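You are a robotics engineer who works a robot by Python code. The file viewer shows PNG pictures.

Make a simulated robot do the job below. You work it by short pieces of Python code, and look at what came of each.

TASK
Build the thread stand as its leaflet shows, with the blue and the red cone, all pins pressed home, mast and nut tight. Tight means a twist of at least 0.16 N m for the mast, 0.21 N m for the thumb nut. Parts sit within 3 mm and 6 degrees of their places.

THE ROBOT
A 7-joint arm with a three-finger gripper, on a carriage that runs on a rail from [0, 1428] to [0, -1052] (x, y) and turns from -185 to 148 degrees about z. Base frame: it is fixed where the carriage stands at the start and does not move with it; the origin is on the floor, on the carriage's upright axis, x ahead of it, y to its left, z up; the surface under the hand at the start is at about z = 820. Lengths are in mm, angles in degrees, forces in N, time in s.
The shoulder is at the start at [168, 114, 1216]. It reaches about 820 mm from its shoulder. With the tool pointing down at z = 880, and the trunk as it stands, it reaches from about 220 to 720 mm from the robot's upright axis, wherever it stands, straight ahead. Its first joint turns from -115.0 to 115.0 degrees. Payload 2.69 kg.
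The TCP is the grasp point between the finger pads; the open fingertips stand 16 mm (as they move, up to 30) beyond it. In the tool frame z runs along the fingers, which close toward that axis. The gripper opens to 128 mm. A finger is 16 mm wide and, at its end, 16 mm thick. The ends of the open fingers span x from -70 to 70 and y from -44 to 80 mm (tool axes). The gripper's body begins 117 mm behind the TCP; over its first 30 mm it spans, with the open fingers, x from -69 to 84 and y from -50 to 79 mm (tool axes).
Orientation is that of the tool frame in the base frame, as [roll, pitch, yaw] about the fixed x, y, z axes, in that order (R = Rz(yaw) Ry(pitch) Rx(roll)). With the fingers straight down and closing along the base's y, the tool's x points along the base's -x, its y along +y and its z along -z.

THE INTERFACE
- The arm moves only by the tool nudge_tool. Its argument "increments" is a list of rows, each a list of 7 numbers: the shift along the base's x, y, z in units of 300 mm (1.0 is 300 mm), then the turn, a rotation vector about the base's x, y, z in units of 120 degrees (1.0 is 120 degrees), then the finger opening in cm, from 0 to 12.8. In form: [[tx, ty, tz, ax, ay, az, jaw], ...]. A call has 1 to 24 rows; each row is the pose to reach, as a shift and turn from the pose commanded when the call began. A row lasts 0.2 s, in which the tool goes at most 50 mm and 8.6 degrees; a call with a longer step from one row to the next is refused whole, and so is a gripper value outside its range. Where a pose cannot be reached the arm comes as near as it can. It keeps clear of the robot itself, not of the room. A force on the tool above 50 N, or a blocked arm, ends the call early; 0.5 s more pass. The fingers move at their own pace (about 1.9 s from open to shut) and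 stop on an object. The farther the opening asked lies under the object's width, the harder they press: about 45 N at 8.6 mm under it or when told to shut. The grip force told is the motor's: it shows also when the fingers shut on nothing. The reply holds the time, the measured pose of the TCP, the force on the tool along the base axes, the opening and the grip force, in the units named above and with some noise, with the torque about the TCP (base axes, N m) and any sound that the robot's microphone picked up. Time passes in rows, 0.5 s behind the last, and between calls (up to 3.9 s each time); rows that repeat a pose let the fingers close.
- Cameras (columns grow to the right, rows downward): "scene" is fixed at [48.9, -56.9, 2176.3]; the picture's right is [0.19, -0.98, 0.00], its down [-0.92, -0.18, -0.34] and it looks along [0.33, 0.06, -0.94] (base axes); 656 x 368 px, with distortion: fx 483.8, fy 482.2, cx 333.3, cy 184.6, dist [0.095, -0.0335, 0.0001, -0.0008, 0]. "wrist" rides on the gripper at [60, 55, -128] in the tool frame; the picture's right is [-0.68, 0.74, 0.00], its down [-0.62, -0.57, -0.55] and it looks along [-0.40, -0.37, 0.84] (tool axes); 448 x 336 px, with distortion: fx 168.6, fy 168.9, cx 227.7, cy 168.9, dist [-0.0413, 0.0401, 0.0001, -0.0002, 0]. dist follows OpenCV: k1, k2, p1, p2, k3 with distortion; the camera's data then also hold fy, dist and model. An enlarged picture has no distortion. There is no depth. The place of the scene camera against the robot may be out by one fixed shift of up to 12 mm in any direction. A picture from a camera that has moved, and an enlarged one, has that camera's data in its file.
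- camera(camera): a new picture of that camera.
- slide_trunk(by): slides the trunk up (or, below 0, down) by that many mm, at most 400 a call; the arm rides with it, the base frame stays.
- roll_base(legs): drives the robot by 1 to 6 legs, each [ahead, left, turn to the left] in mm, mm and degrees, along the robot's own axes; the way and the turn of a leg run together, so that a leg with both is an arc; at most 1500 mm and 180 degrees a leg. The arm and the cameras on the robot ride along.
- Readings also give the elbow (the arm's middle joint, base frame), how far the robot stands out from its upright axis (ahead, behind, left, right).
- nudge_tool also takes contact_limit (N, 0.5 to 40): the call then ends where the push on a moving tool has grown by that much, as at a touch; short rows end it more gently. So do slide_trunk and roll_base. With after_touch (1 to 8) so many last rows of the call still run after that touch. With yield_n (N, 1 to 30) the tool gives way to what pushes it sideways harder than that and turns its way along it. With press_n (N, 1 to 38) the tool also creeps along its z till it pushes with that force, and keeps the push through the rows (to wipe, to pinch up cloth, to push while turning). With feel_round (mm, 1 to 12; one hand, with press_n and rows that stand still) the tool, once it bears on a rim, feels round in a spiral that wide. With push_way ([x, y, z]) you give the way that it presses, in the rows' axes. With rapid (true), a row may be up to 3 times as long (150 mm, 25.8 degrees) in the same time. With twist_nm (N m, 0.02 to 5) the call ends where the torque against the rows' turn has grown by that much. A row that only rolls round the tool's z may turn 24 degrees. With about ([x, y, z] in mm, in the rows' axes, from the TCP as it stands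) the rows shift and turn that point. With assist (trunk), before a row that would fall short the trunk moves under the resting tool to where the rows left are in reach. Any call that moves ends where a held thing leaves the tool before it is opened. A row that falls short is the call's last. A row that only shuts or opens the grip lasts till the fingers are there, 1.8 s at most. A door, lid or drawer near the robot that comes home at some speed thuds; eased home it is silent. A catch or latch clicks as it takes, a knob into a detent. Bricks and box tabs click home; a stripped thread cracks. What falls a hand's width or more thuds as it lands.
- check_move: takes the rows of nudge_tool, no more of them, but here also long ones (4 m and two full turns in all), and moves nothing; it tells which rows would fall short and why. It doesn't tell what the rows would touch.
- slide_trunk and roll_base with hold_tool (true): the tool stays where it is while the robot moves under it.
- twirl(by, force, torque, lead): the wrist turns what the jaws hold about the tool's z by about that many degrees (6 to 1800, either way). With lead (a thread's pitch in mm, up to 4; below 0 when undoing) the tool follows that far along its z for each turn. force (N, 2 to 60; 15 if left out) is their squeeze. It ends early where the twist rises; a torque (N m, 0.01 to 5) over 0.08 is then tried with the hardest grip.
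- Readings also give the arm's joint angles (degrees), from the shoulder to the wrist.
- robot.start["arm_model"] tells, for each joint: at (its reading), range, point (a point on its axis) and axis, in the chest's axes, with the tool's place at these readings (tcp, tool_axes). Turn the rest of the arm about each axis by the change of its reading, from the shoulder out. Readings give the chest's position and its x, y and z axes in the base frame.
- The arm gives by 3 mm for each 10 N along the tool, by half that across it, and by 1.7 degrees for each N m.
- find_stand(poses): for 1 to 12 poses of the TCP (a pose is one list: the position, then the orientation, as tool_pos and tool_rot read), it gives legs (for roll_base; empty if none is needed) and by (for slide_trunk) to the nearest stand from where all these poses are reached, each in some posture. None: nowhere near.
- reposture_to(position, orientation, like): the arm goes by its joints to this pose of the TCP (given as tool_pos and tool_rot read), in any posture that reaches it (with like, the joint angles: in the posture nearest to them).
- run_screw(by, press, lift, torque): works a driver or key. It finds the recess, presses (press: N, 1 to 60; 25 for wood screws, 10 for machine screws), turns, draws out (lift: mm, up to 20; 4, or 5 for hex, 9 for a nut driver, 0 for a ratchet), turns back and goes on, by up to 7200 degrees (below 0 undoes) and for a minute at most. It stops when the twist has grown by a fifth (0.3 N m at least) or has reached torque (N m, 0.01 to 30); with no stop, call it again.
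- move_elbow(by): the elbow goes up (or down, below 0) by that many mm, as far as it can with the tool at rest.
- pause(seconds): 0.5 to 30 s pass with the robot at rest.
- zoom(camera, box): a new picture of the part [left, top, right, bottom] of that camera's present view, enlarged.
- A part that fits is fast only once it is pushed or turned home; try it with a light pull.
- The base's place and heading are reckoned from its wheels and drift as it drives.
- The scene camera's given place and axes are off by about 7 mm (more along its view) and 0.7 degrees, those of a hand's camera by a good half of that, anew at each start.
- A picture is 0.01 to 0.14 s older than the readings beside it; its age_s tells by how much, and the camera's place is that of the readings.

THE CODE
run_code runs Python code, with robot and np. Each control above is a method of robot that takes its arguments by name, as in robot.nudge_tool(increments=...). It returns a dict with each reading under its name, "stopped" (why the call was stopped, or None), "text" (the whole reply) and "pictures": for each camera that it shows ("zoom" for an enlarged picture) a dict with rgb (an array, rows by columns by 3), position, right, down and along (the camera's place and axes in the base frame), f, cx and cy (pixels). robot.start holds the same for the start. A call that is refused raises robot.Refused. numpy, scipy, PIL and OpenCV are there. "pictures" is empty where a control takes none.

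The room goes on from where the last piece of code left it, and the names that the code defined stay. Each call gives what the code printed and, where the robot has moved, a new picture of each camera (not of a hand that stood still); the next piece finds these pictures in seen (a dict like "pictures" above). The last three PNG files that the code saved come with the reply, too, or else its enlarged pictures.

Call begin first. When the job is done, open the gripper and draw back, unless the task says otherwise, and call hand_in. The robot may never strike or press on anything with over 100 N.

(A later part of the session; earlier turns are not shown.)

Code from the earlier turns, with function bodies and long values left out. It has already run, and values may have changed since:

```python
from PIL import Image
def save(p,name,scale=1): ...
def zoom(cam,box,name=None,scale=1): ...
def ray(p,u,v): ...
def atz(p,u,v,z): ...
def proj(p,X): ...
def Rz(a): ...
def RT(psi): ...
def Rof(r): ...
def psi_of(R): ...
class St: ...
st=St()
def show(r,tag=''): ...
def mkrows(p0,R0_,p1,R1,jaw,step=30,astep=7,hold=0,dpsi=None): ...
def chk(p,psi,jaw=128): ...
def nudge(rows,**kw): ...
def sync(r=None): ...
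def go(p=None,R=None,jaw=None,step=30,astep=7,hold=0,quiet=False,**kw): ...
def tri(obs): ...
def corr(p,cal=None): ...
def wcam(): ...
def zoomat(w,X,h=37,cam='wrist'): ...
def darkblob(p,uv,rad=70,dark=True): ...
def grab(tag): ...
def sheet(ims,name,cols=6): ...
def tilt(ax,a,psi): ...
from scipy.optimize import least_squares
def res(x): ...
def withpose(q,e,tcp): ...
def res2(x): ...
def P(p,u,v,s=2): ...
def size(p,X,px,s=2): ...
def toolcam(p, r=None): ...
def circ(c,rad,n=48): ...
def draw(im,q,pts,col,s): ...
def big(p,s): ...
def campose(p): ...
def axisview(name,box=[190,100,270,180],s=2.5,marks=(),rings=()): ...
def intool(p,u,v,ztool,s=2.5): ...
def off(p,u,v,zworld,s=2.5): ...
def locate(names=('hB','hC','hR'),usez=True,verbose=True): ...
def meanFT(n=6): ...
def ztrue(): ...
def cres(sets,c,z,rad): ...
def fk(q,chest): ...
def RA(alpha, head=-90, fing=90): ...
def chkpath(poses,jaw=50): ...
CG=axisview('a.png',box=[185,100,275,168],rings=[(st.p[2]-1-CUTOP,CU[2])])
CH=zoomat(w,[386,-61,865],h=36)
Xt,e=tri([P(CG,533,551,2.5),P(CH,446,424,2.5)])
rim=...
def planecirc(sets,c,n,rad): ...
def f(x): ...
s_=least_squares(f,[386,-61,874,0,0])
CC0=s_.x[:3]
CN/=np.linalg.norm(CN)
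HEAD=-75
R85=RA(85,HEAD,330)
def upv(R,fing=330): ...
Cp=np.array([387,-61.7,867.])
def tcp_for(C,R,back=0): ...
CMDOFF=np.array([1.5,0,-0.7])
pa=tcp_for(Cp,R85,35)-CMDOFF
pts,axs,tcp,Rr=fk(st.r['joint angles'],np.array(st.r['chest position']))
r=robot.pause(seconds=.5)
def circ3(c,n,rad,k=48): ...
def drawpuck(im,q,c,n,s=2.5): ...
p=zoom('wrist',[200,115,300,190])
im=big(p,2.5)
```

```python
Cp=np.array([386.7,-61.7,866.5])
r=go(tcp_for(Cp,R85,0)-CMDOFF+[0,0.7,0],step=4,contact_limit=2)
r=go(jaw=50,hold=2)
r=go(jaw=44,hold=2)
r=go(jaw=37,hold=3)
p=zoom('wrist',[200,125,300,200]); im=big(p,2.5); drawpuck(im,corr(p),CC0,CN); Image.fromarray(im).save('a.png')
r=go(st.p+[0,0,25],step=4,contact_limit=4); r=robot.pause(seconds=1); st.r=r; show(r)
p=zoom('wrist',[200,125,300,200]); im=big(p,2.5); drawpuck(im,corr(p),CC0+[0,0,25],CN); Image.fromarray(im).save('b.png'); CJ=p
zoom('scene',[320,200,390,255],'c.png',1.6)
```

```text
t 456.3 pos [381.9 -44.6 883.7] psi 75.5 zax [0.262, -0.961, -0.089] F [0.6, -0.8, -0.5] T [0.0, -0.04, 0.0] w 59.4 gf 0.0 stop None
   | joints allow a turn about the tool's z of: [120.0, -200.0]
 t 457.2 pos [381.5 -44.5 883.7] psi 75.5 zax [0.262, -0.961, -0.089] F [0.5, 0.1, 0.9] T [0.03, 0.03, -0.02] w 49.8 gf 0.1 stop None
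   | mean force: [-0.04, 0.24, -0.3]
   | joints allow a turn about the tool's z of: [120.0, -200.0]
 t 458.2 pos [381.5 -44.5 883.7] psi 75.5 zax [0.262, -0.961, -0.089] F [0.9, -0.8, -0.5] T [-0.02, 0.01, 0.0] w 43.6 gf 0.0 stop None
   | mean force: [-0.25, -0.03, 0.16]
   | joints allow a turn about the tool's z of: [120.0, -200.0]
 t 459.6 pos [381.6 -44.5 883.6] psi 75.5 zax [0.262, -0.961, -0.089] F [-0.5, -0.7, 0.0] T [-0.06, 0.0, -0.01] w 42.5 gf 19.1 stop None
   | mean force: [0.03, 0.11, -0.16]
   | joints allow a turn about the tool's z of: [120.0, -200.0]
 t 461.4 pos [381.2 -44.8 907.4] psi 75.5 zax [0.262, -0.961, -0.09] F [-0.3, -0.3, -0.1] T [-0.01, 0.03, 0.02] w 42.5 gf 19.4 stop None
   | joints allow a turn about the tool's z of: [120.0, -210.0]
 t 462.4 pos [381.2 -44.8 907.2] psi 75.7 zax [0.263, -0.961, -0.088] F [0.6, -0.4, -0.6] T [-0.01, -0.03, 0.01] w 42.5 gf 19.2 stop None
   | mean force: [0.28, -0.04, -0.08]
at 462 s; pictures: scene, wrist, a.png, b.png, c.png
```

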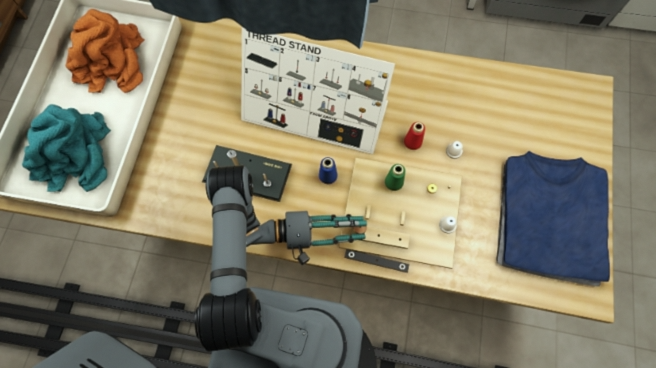

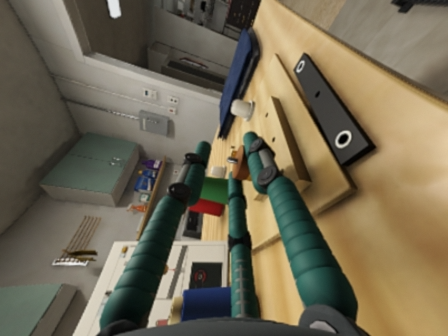

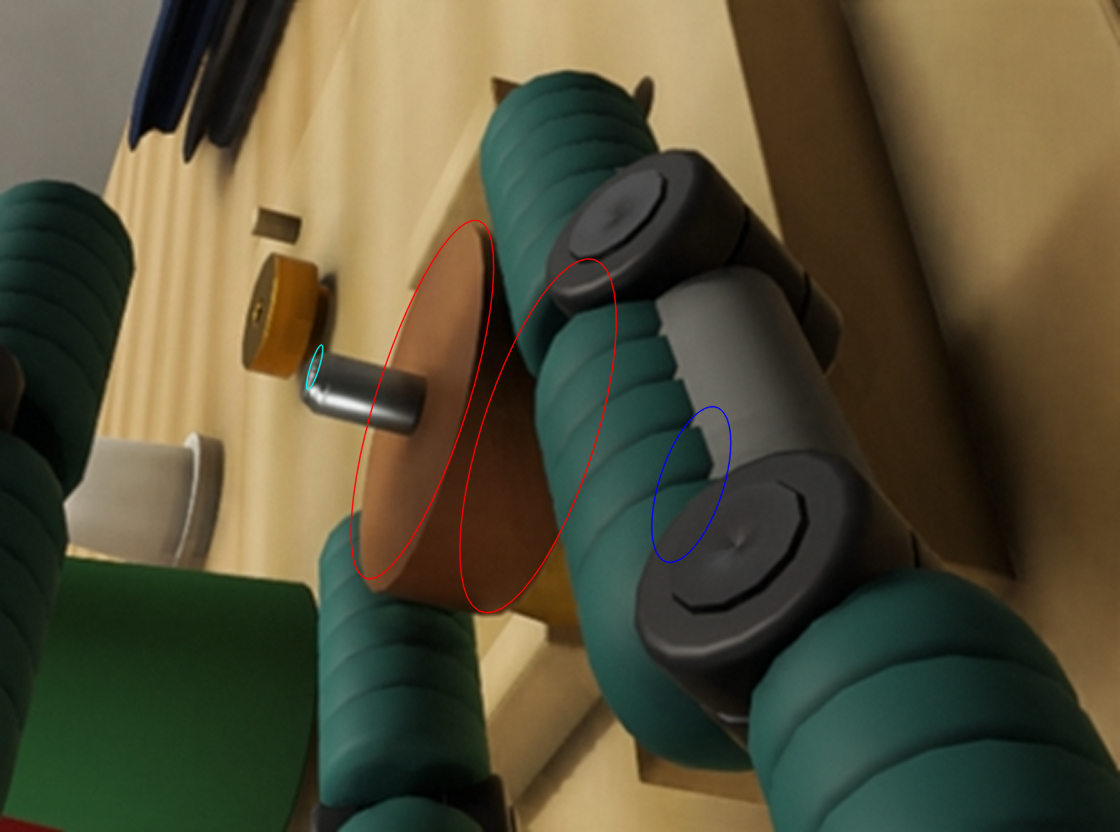

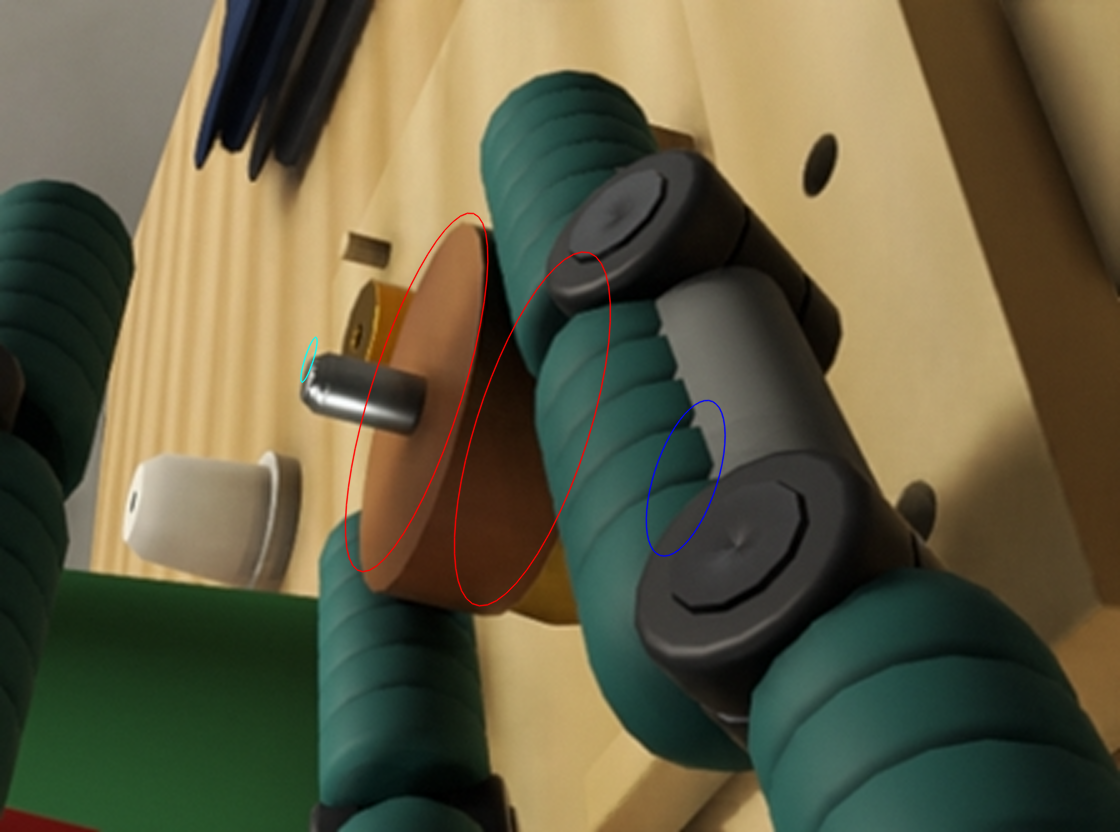

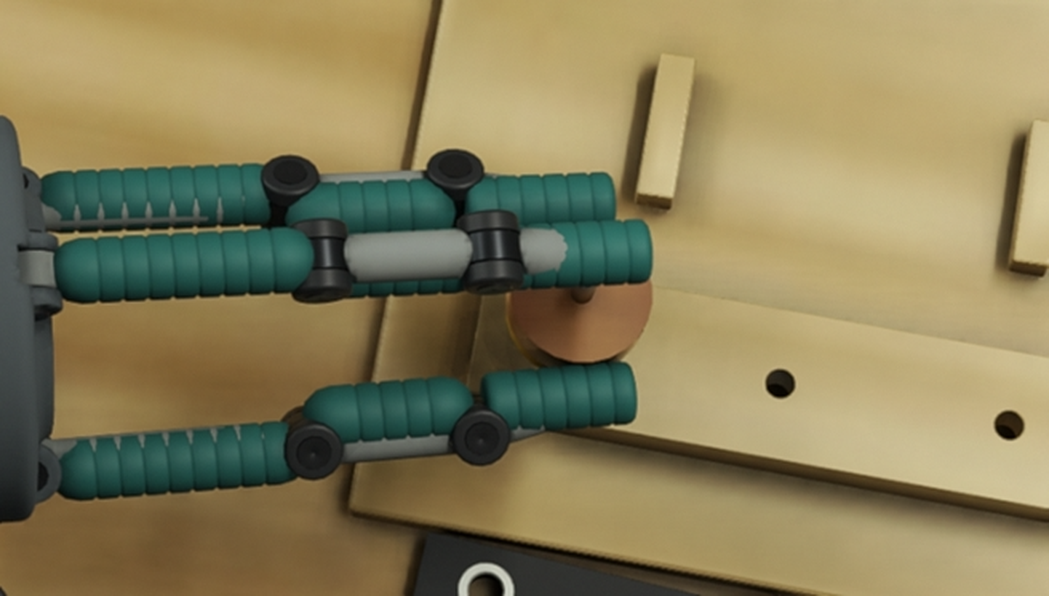

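```python
def puck_in_tool(p,rimpts,tip,c0,n0):
    q=toolcam(p); n0=n0/np.linalg.norm(n0)
    a=np.cross(n0,[0.3,0.5,0.81]); a/=np.linalg.norm(a); b=np.cross(n0,a)
    def un(x):
        n=n0+x[3]*a+x[4]*b; return x[:3],n/np.linalg.norm(n)
    def f(x):
        c,n=un(x); E=np.array([proj(q,X) for X in circ3(c,n,17.7,360)]); E=(E+.5)*2.5-.5
        out=[np.sqrt(((E-np.array(pt))**2).sum(1).min()+1) for pt in rimpts]
        if tip is not None: out+=list((proj(q,c+10.3*n)+.5)*2.5-.5-np.array(tip))
        return out
    s_=least_squares(f,[*c0,0,0],diff_step=None,x_scale=[1,1,1,.05,.05]); return (*un(s_.x),np.abs(s_.fun).mean())
u330=np.array([np.cos(np.radians(330)),np.sin(np.radians(330)),0])
c0=-9*u330+[0,0,18]; n0=u330.copy()
ct,nt,e=puck_in_tool(CJ,[(475,223),(485,255),(480,320),(465,400),(435,490),(400,570),(378,590),(364,560),(364,490),(420,300),(450,240)],(308,380),c0,n0); print(ct,nt.round(3).tolist(),e,ct@u330)
r=go([st.p[0],st.p[1],1000],step=15)
r=go([400,20,1000],R=RA(45,HEAD,330),astep=4,step=15)
r=go([455,100,1000],R=RA(0,HEAD,330),astep=4,step=15); r=robot.pause(seconds=.5); st.r=r; print(r['joint angles'])
p=zoom('wrist',[200,125,300,200]); im=big(p,2.5); drawpuck(im,toolcam(p),ct,nt); Image.fromarray(im).save('b.png')
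```

```text
[-5.45  5.45 14.46] [0.859, -0.511, 0.006] 1.9123124773536833 -7.444868884910899
 t 464.2 pos [ 380.9  -45.  1000.2] psi 75.4 zax [0.26, -0.961, -0.089] F [0.1, -1.0, -0.4] T [-0.01, 0.04, 0.02] w 42.5 gf 19.3 stop None
   | joints allow a turn about the tool's z of: [110.0, -210.0]
 t 466.5 pos [400.1  19.7 999.9] psi 75.0 zax [0.187, -0.682, -0.707] F [0.3, 0.5, -1.5] T [0.01, 0.01, 0.03] w 42.5 gf 19.4 stop None
   | joints allow a turn about the tool's z of: [120.0, -190.0]
 t 469.4 pos [ 455.4  101.1 1000.9] psi 75.1 zax [0.005, 0.004, -1.0] F [-1.3, 0.9, -1.0] T [0.0, -0.02, 0.04] w 42.5 gf 18.7 stop None
   | joints allow a turn about the tool's z of: [270.0, -100.0]
[-40.5, 41.1, 21.0, 131.4, -7.7, 31.7, -84.0]
at 470 s; pictures: scene, wrist, b.png
```

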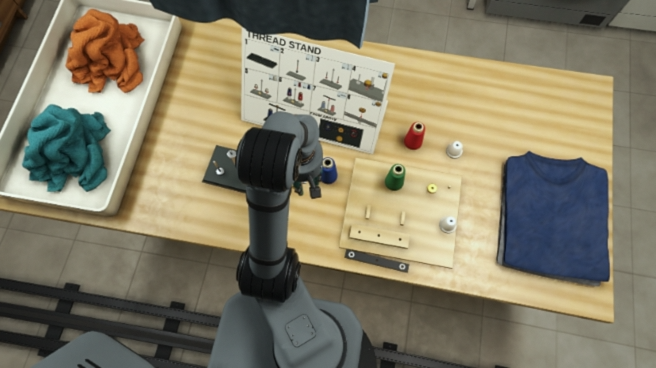

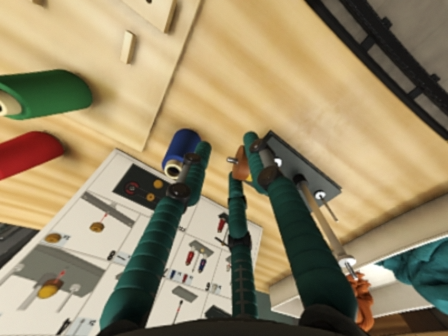

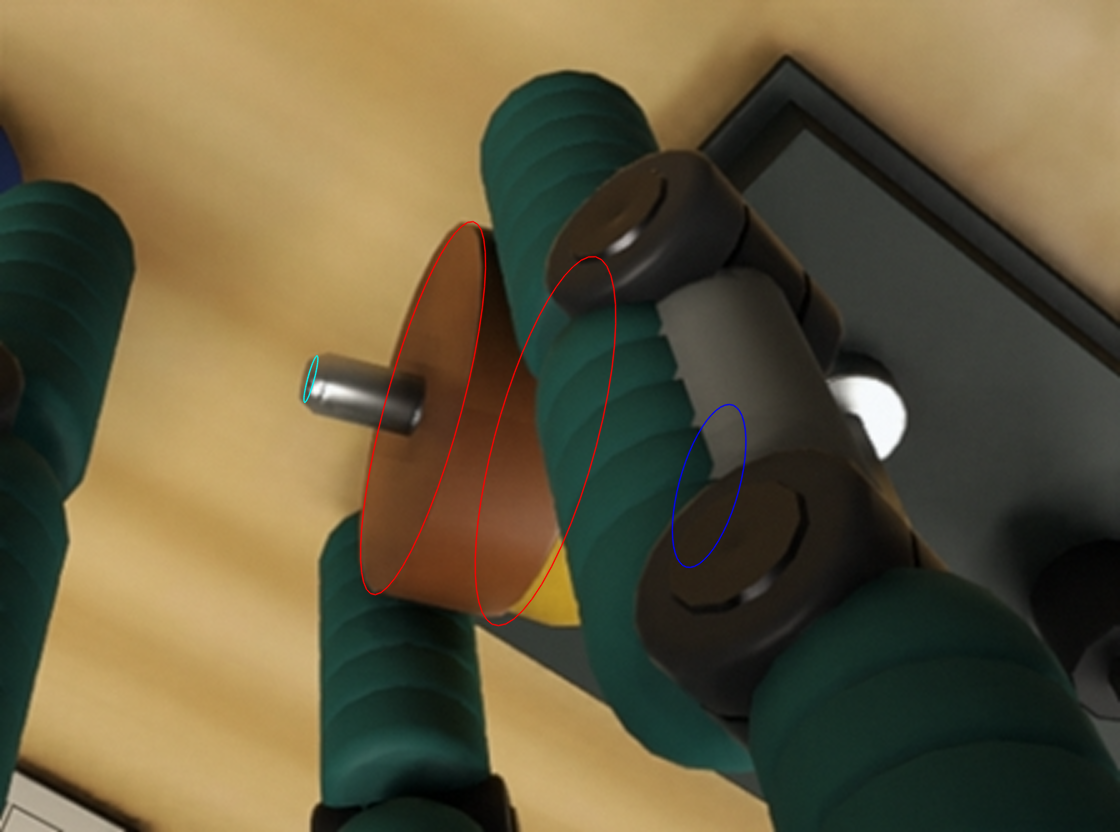

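```python
go([455,100,865],step=15,contact_limit=3)
r=go([455,100,849],step=0.7,contact_limit=1.8); r=robot.pause(seconds=.5); st.r=r; show(r); print(ztrue(),r['joint angles'])
r=go(jaw=46,hold=3)
r=go(jaw=52,hold=5)
p=zoom('wrist',[200,125,300,200]); im=big(p,2.5); drawpuck(im,toolcam(p),ct,nt); Image.fromarray(im).save('a.png')
r=go(jaw=60,hold=5)
p=zoom('wrist',[200,125,300,200]); im=big(p,2.5); drawpuck(im,toolcam(p),ct,nt); Image.fromarray(im).save('b.png'); CK=p
```

```text
t 475.7 pos [455.7 100.8 864.8] psi 75.1 zax [0.004, 0.002, -1.0] F [0.3, -0.5, -0.7] T [0.02, 0.02, -0.02] w 42.5 gf 18.9 stop None
   | joints allow a turn about the tool's z of: [360.0, -260.0]
STOP t 479.3 pos [455.4 100.2 856.2] psi 75.0 zax [0.004, 0.002, -1.0] F [-0.1, 0.8, -0.2] T [0.02, -0.02, -0.01] w 42.5 gf 18.9 stop stopped in row 15: the force on the tool changed by as much as was asked; the commanded pose now lies on the row's line, as far along as the tool got
   | joints allow a turn about the tool's z of: [360.0, -260.0]
   | stopped in row 15: the force on the tool changed by as much as was asked; the commanded pose now lies on the row's line, as far along as the tool got
 t 479.8 pos [455.4 100.2 856.2] psi 75.1 zax [0.004, 0.002, -1.0] F [-0.1, 0.0, 0.0] T [0.02, -0.03, 0.01] w 42.5 gf 19.0 stop None
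   | mean force: [0.1, 0.35, 0.28]
854.9398876849999 [-46.4, 49.3, 51.0, 127.4, 6.7, 1.6, -85.4]
 t 480.9 pos [455.4 100.2 856.2] psi 75.0 zax [0.004, 0.002, -1.0] F [-0.1, -1.3, 0.3] T [-0.01, -0.01, -0.01] w 45.9 gf 1.0 stop None
   | mean force: [-0.04, 0.19, 0.1]
   | joints allow a turn about the tool's z of: [360.0, -260.0]
 t 482.5 pos [455.4 100.2 856.3] psi 75.0 zax [0.004, 0.002, -1.0] F [-0.5, 0.6, 0.7] T [0.0, -0.01, -0.01] w 52.2 gf 0.0 stop None
   | mean force: [-0.05, 0.01, -0.19]
   | joints allow a turn about the tool's z of: [360.0, -260.0]
 t 484.1 pos [455.4 100.2 856.3] psi 75.0 zax [0.004, 0.002, -1.0] F [-0.2, 0.5, 1.4] T [0.03, 0.0, 0.03] w 59.9 gf 0.4 stop None
   | mean force: [-0.03, 0.14, -0.07]
   | joints allow a turn about the tool's z of: [360.0, -260.0]
at 484 s; pictures: scene, wrist, a.png, b.png
```

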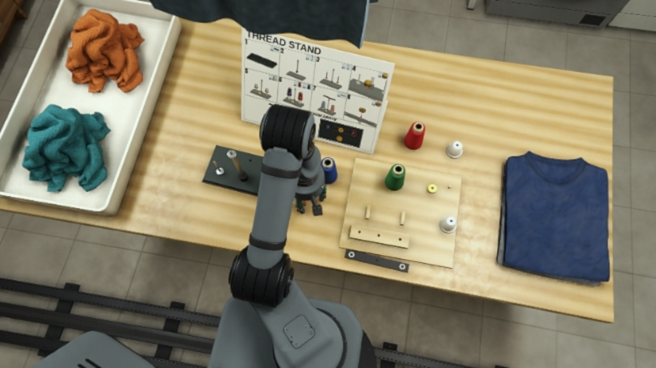

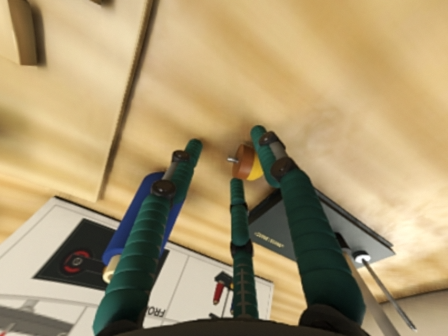

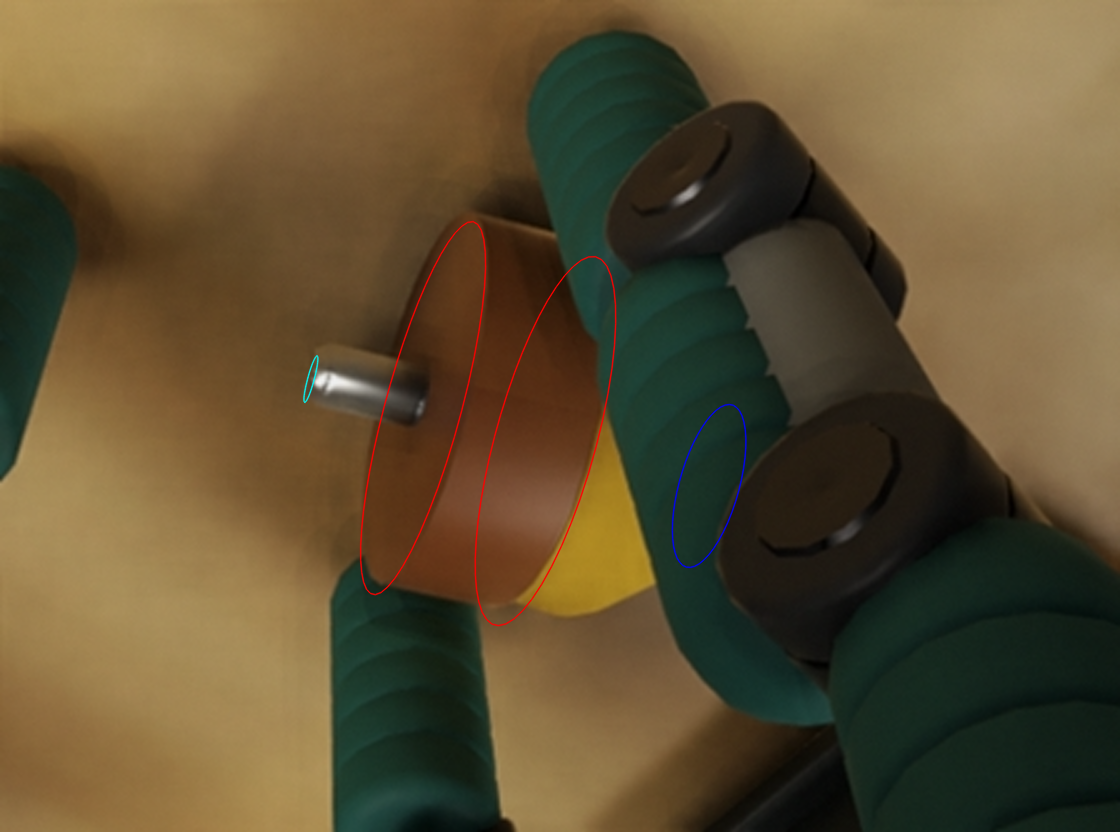

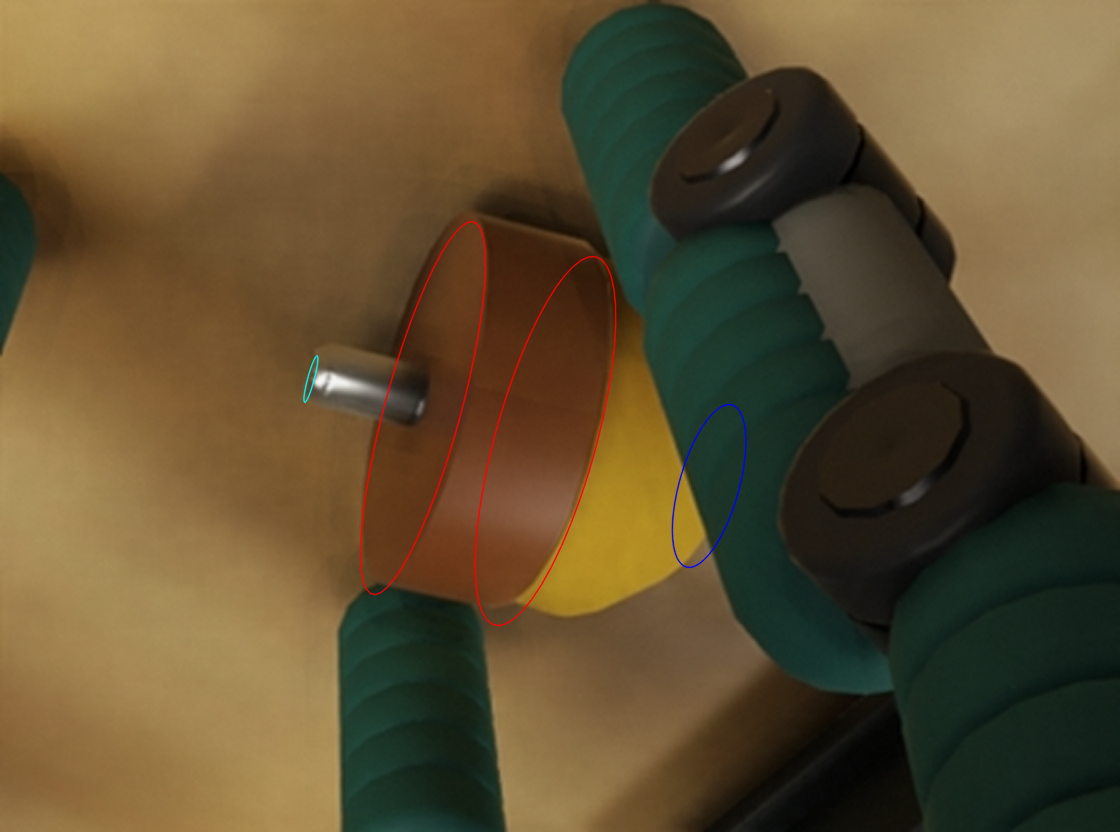

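```python
go([st.p[0],st.p[1],905],step=4,contact_limit=3,quiet=True)
P_old=np.array([455,100,0])+CMDOFF
hvec=np.array([np.cos(np.radians(HEAD)),np.sin(np.radians(HEAD)),0])
band=P_old-14.6*hvec
newp=band-14.9*hvec-CMDOFF; newp[2]=905; print(newp)
go([452,115,960],R=-15,astep=7,step=15,quiet=True)
go([newp[0],newp[1],960],R=-105,astep=7,quiet=True)
r=go(newp,step=10,contact_limit=3); r=robot.pause(seconds=.5); st.r=r; print(r['joint angles'])
tz=ztrue(); ZOFF=tz-st.p[2]
p=zoom('wrist',[190,105,290,180]); im=big(p,2.5); drawpuck(im,toolcam(p),-20.9*u330+[0,0,tz-837.7],-u330); Image.fromarray(im).save('b.png'); CL=p
```

```text
[447.36 128.49 905.  ]
 t 495.5 pos [446.2 129.2 904.2] psi -104.9 zax [-0.002, 0.0, -1.0] F [-0.6, 0.6, 0.1] T [0.01, 0.0, -0.02] w 59.9 gf 0.1 stop None
   | joints allow a turn about the tool's z of: [80.0, -310.0]
[-67.9, 70.8, 44.1, 118.4, -5.0, 20.3, 96.6]
at 496 s; pictures: scene, wrist, b.png
```

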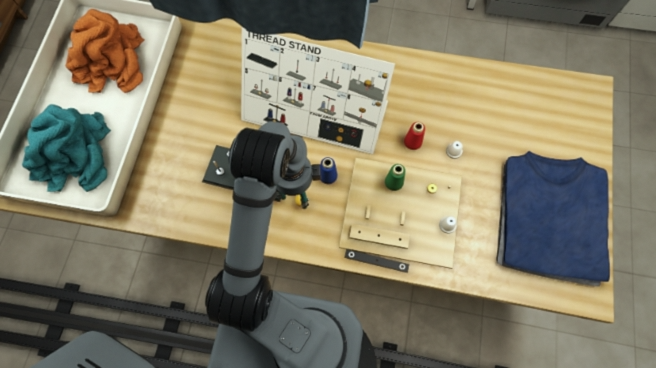

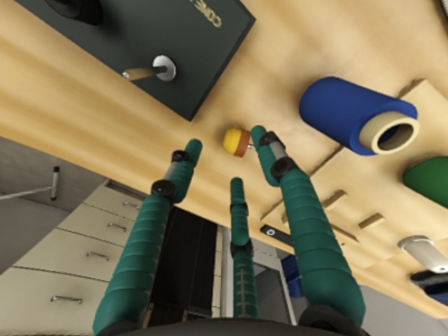

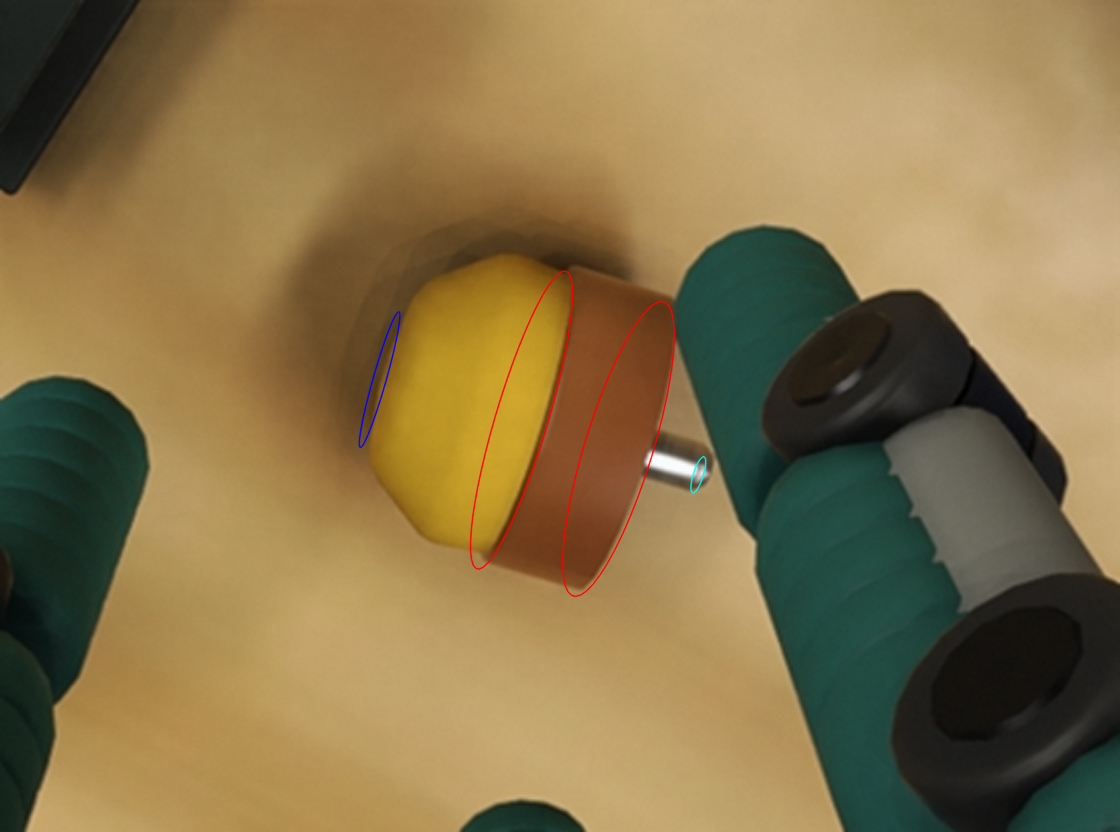

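```python
h2=-hvec
band_cmd=st.p-14.9*h2+0.3*h2; band_cmd[2]=837.7-ZOFF
Rm=RA(-4,105,330)
pt=tcp_for(band_cmd+0.8*h2,Rm); print(pt)
go([pt[0],pt[1],900],R=Rm,step=10,quiet=True)
r=go(pt,step=4,contact_limit=2); r=robot.pause(seconds=.5); st.r=r; print(r['joint angles'],ztrue())
c2=-21.7*u330+[0,0,18.4]; n2=-u330*np.cos(np.radians(4))+[0,0,np.sin(np.radians(4))]
p=zoom('wrist',[190,120,290,195]); im=big(p,2.5); drawpuck(im,toolcam(p),c2,n2); Image.fromarray(im).save('a.png')
r=go(jaw=50,hold=2)
r=go(jaw=44,hold=2)
r=go(jaw=36,hold=3)
r=go(st.p+[0,0,30],step=4,contact_limit=4); r=robot.pause(seconds=1); st.r=r; show(r)
p=zoom('wrist',[190,120,290,195]); im=big(p,2.5); drawpuck(im,toolcam(p),c2,n2); Image.fromarray(im).save('b.png'); CM=p
```

```text
[446.76 130.74 856.55]
 t 499.2 pos [446.4 131.9 857.1] psi -104.8 zax [0.019, -0.072, -0.997] F [0.0, 0.4, -0.1] T [0.01, 0.03, -0.03] w 59.9 gf 0.0 stop None
   | joints allow a turn about the tool's z of: [70.0, -360.0]
[-74.9, 75.0, 54.1, 113.0, -22.6, 14.4, 119.7] 856.3688803199999
 t 500.6 pos [446.4 131.9 857. ] psi -104.8 zax [0.019, -0.072, -0.997] F [-0.4, -0.3, -0.1] T [0.0, 0.01, 0.01] w 50.1 gf 0.2 stop None
   | mean force: [-0.23, 0.16, -0.05]
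   | joints allow a turn about the tool's z of: [70.0, -360.0]
 t 501.6 pos [446.4 131.9 857.1] psi -104.8 zax [0.019, -0.072, -0.997] F [-0.1, -0.1, -0.5] T [-0.02, 0.01, 0.01] w 44.1 gf 0.0 stop None
   | mean force: [-0.01, -0.27, 0.13]
   | joints allow a turn about the tool's z of: [70.0, -360.0]
 t 503.0 pos [446.5 131.9 857. ] psi -104.8 zax [0.019, -0.072, -0.997] F [0.7, 0.1, -0.1] T [-0.05, 0.02, -0.01] w 42.1 gf 25.4 stop None
   | mean force: [-0.17, 0.04, 0.0]
   | joints allow a turn about the tool's z of: [70.0, -360.0]
 t 505.1 pos [446.5 130.9 886.3] psi -104.8 zax [0.019, -0.072, -0.997] F [0.6, -1.1, -0.3] T [0.01, 0.01, -0.02] w 42.1 gf 25.7 stop None
   | joints allow a turn about the tool's z of: [70.0, -360.0]
 t 506.1 pos [446.7 130.8 886.2] psi -104.8 zax [0.019, -0.072, -0.997] F [0.0, 0.5, 0.3] T [0.0, 0.03, -0.02] w 42.1 gf 25.7 stop None
   | mean force: [-0.11, -0.07, -0.25]
at 506 s; pictures: scene, wrist, a.png, b.png
```

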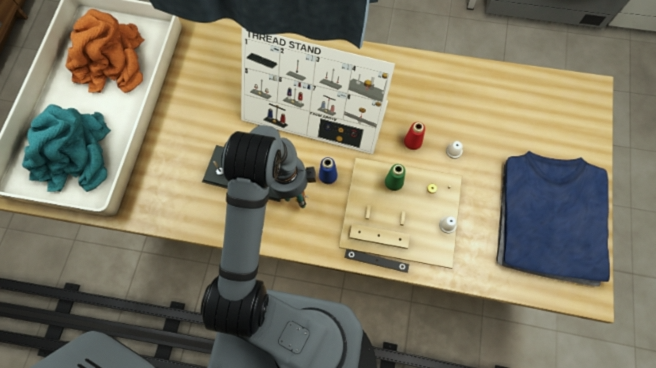

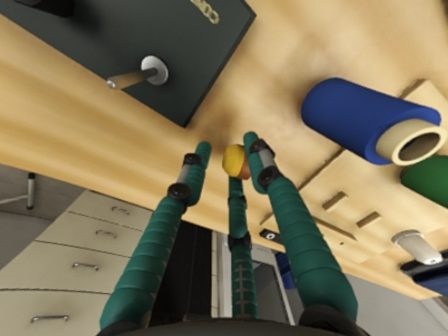

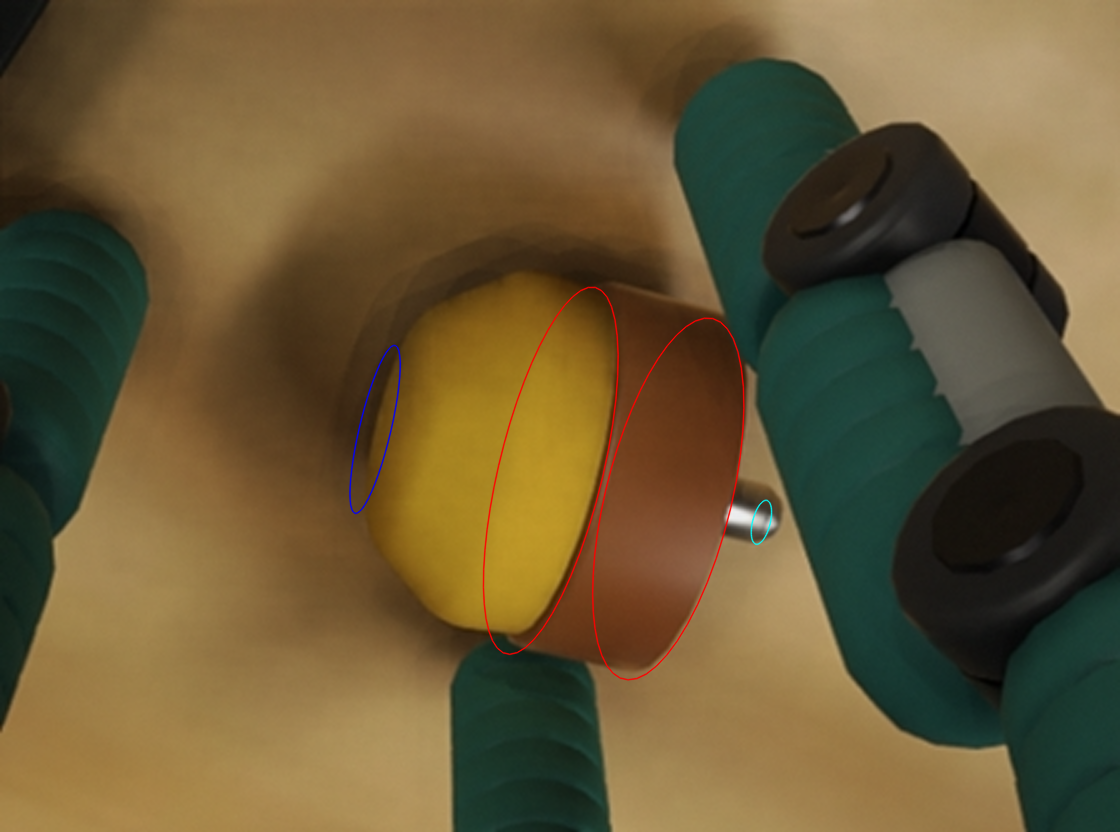

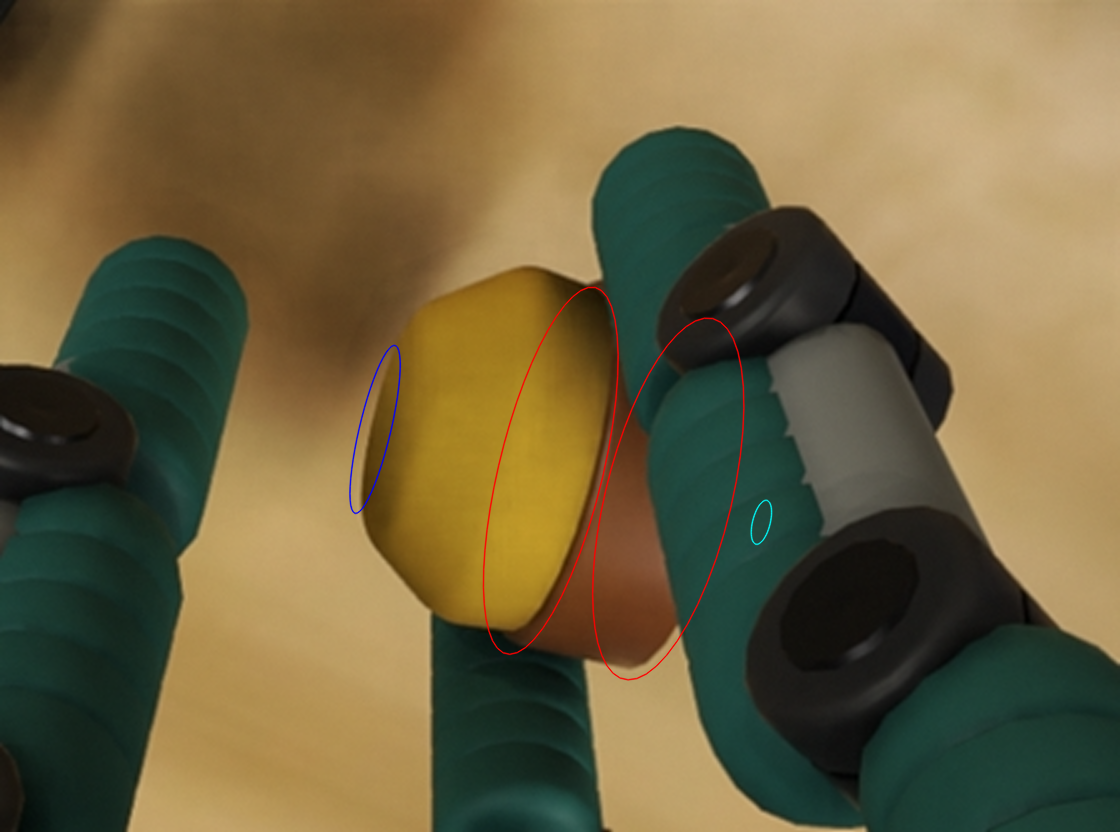

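```python
go([st.p[0],st.p[1],1000],R=RT(-105),step=15,quiet=True)
go([450,110,1000],R=-15,astep=6,quiet=True)
go([450,100,1000],R=RA(0,HEAD,330),astep=6,quiet=True)
r=go([400,20,1000],R=RA(45,HEAD,330),astep=4,step=15); print(r['joint angles'])
R86=RA(86,HEAD,330)
c2=-21.7*u330+[0,0,19.6]
print('peg dir',R86@n2)
BH=np.array([386.5,-62.2,843.4])
def tcp_face(X,R): return X-R@c2
pa=tcp_face(BH+[0,0,35],R86)-CMDOFF; print(pa)
r=go([pa[0],pa[1],1000],R=R86,astep=4,step=15); print(r['joint angles'])
r=go(pa,step=10,contact_limit=3); r=robot.pause(seconds=.5); st.r=r; print(r['joint angles'])
p=zoom('wrist',[205,115,325,205]); im=big(p,2.5); drawpuck(im,toolcam(p),c2,n2)
for hh in [BH,BH+[0,-55,0],BH+[0,-115,0]]: draw(im,corr(p),circ(hh,3.7),(0,255,0),2.5)
Image.fromarray(im).save('b.png'); CN_=p
zoom('scene',[320,200,390,255],'c.png',1.6)
```

```text
t 517.5 pos [399.8  20.1 999.8] psi 75.0 zax [0.176, -0.685, -0.707] F [-0.8, 0.0, 0.2] T [0.01, -0.01, 0.01] w 42.1 gf 25.3 stop None
   | joints allow a turn about the tool's z of: [130.0, -190.0]
[-81.1, 69.0, 37.2, 134.1, -97.8, 52.7, 3.5]
peg dir [-0. -0. -1.]
[380.33 -44.78 902.11]
 t 520.2 pos [381.1 -44.3 999.9] psi 74.9 zax [0.257, -0.964, -0.072] F [-0.1, 0.4, -0.1] T [0.0, -0.02, -0.02] w 42.1 gf 25.4 stop None
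   | joints allow a turn about the tool's z of: [110.0, -210.0]
[-83.4, 66.6, 75.9, 124.0, -121.8, 103.2, 17.7]
 t 524.6 pos [379.6 -44.3 902.4] psi 74.9 zax [0.257, -0.964, -0.074] F [0.8, 0.0, -0.4] T [-0.01, -0.02, -0.02] w 42.1 gf 25.5 stop None
   | joints allow a turn about the tool's z of: [130.0, -200.0]
[-81.7, 64.5, 97.2, 102.4, -121.3, 102.9, 17.4]
at 525 s; pictures: scene, wrist, b.png, c.png
```

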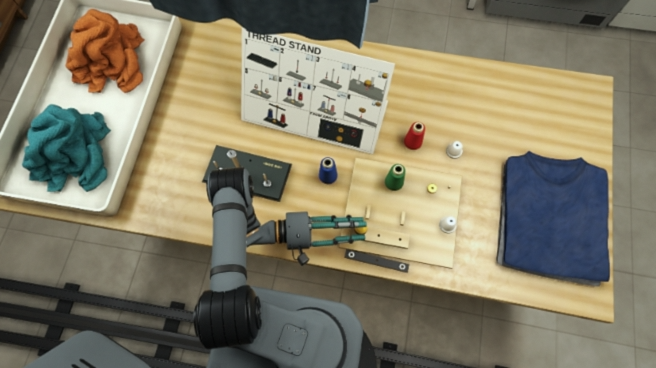

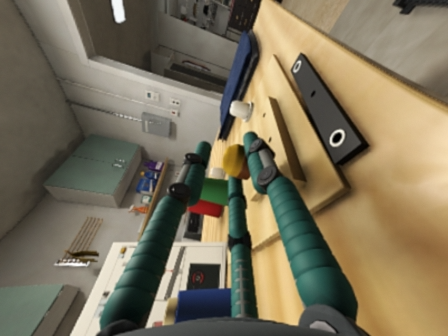

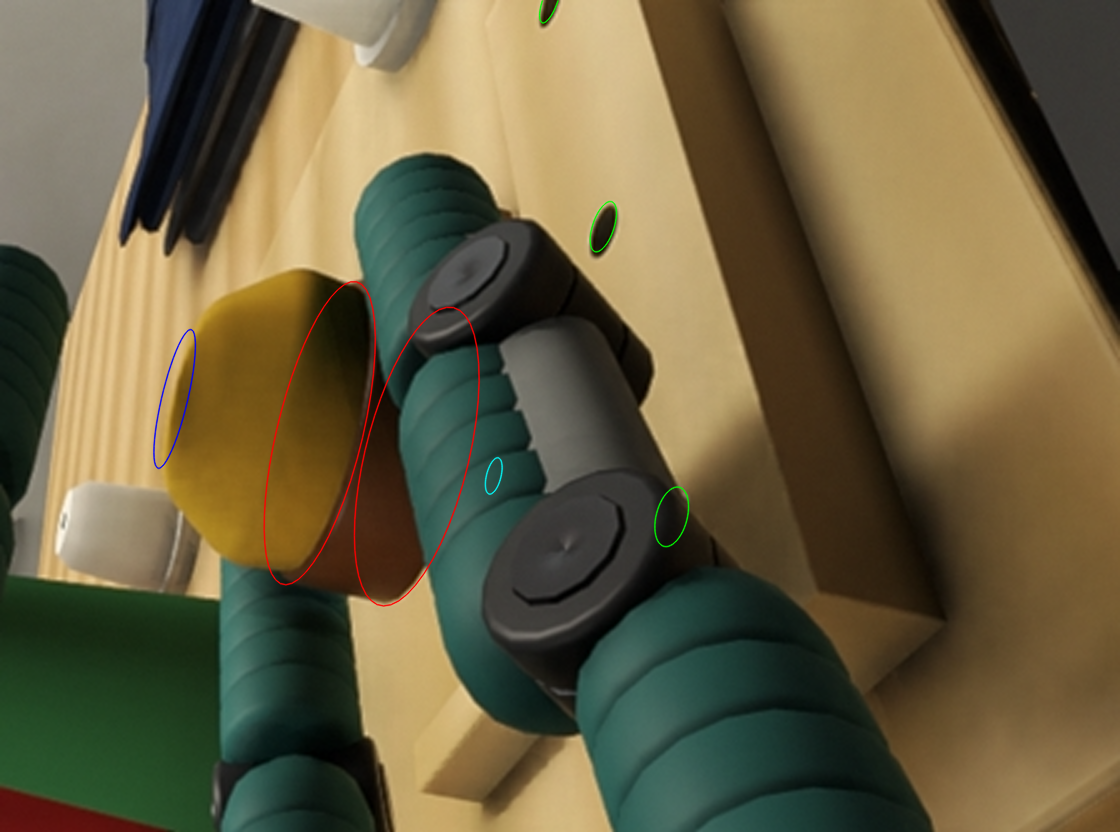

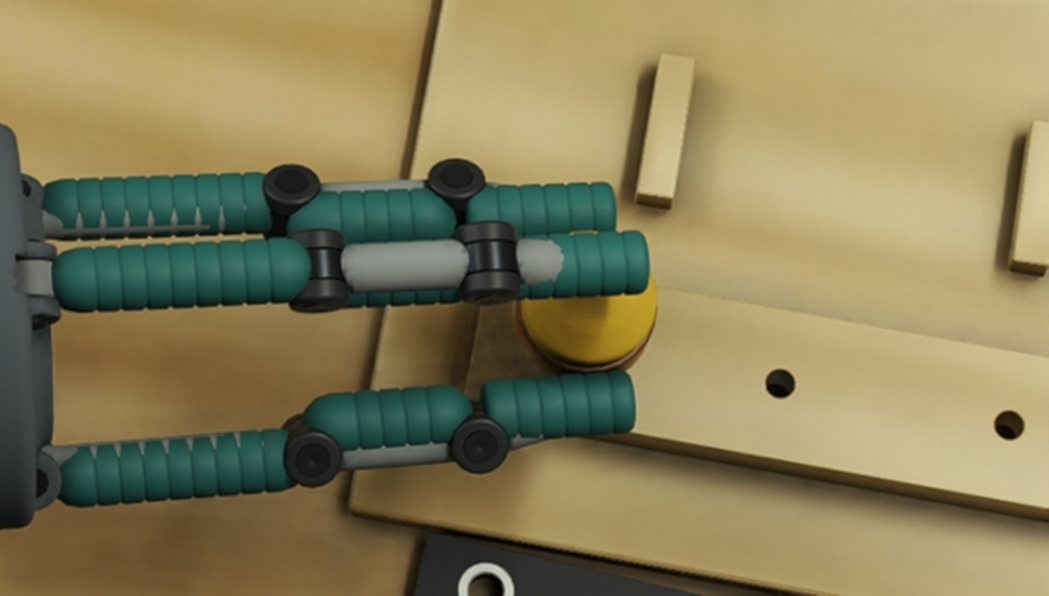

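```python
print(campose(CN_)[0]-st.p, np.array(st.r['tool_pos'])-st.p)
zs=st.p[2]
go(st.p+[0,0,-19],step=4,contact_limit=2,quiet=True)
r=go([st.p[0],st.p[1],zs-31],step=0.6,contact_limit=1.8); r=robot.pause(seconds=.6); st.r=r; show(r); print('went',zs-r['tool_pos'][2])
p=zoom('wrist',[205,115,325,205]); im=big(p,2.5); drawpuck(im,toolcam(p),c2,n2)
for hh in [BH,BH+[0,-55,0],BH+[0,-115,0]]: draw(im,corr(p),circ(hh,3.7),(0,255,0),2.5)
Image.fromarray(im).save('b.png'); CN_=p
```

```text
[ 1.99 -0.37 -1.6 ] [-0.63  0.58  0.19]
STOP t 527.8 pos [379.2 -46.  880.8] psi 74.9 zax [0.257, -0.963, -0.075] F [-0.9, -0.3, -0.4] T [0.03, -0.01, -0.02] w 42.1 gf 25.7 stop stopped in row 4: the force on the tool changed by as much as was asked; the commanded pose now lies on the row's line, as far along as the tool got
   | joints allow a turn about the tool's z of: [140.0, -200.0]
   | stopped in row 4: the force on the tool changed by as much as was asked; the commanded pose now lies on the row's line, as far along as the tool got
 t 528.4 pos [379.2 -46.  880.9] psi 74.9 zax [0.257, -0.963, -0.075] F [0.7, 1.2, 0.2] T [-0.01, -0.04, 0.01] w 42.1 gf 26.0 stop None
   | mean force: [0.01, 0.31, -0.05]
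went 21.2143667760231
at 528 s; pictures: scene, wrist, b.png
```

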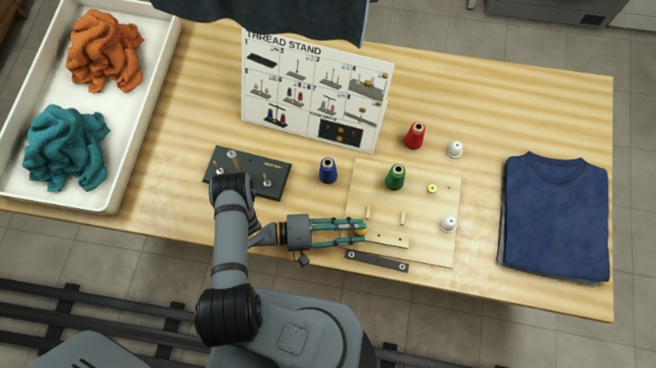

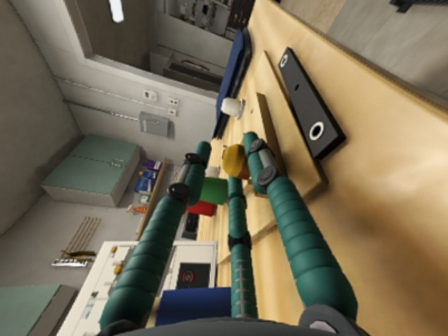

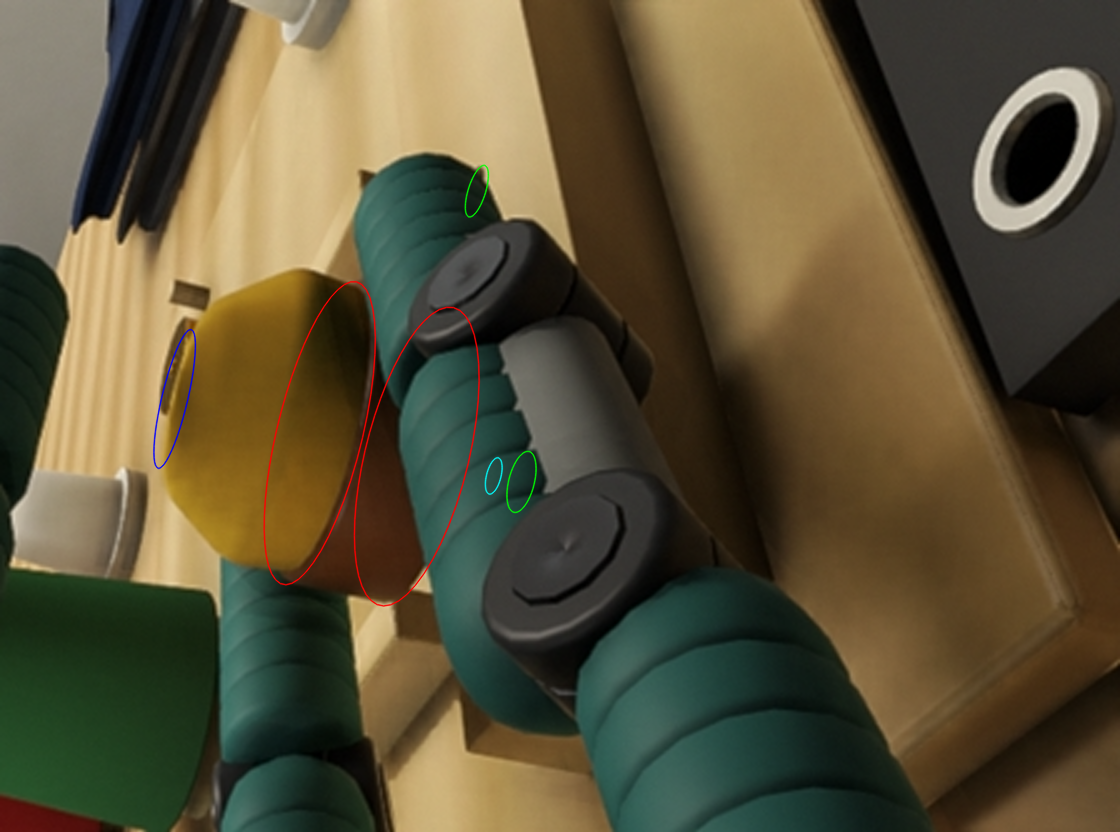

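```python
r=go([st.p[0],st.p[1],zs-31],step=0.6,contact_limit=2.5); r=robot.pause(seconds=.6); st.r=r; show(r); print('went',zs-r['tool_pos'][2])
p=zoom('wrist',[205,115,325,205]); im=big(p,2.5); drawpuck(im,toolcam(p),c2,n2)
for hh in [BH,BH+[0,-55,0],BH+[0,-115,0]]: draw(im,corr(p),circ(hh,3.7),(0,255,0),2.5)
Image.fromarray(im).save('b.png'); CN_=p
```

```text
STOP t 529.6 pos [379.2 -46.1 880.5] psi 74.9 zax [0.256, -0.964, -0.077] F [0.2, 0.6, 0.4] T [0.15, 0.01, 0.0] w 42.1 gf 25.3 stop stopped in row 4: the force on the tool changed by as much as was asked; the commanded pose now lies on the row's line, as far along as the tool got
   | joints allow a turn about the tool's z of: [140.0, -200.0]
   | stopped in row 4: the force on the tool changed by as much as was asked; the commanded pose now lies on the row's line, as far along as the tool got
 t 530.2 pos [379.2 -46.1 881.3] psi 74.9 zax [0.256, -0.964, -0.071] F [-0.3, -0.7, 1.2] T [0.09, 0.02, 0.0] w 42.1 gf 25.8 stop None
   | mean force: [-0.15, 0.2, 0.69]
went 20.81436677602312
at 530 s; pictures: scene, wrist, b.png
```

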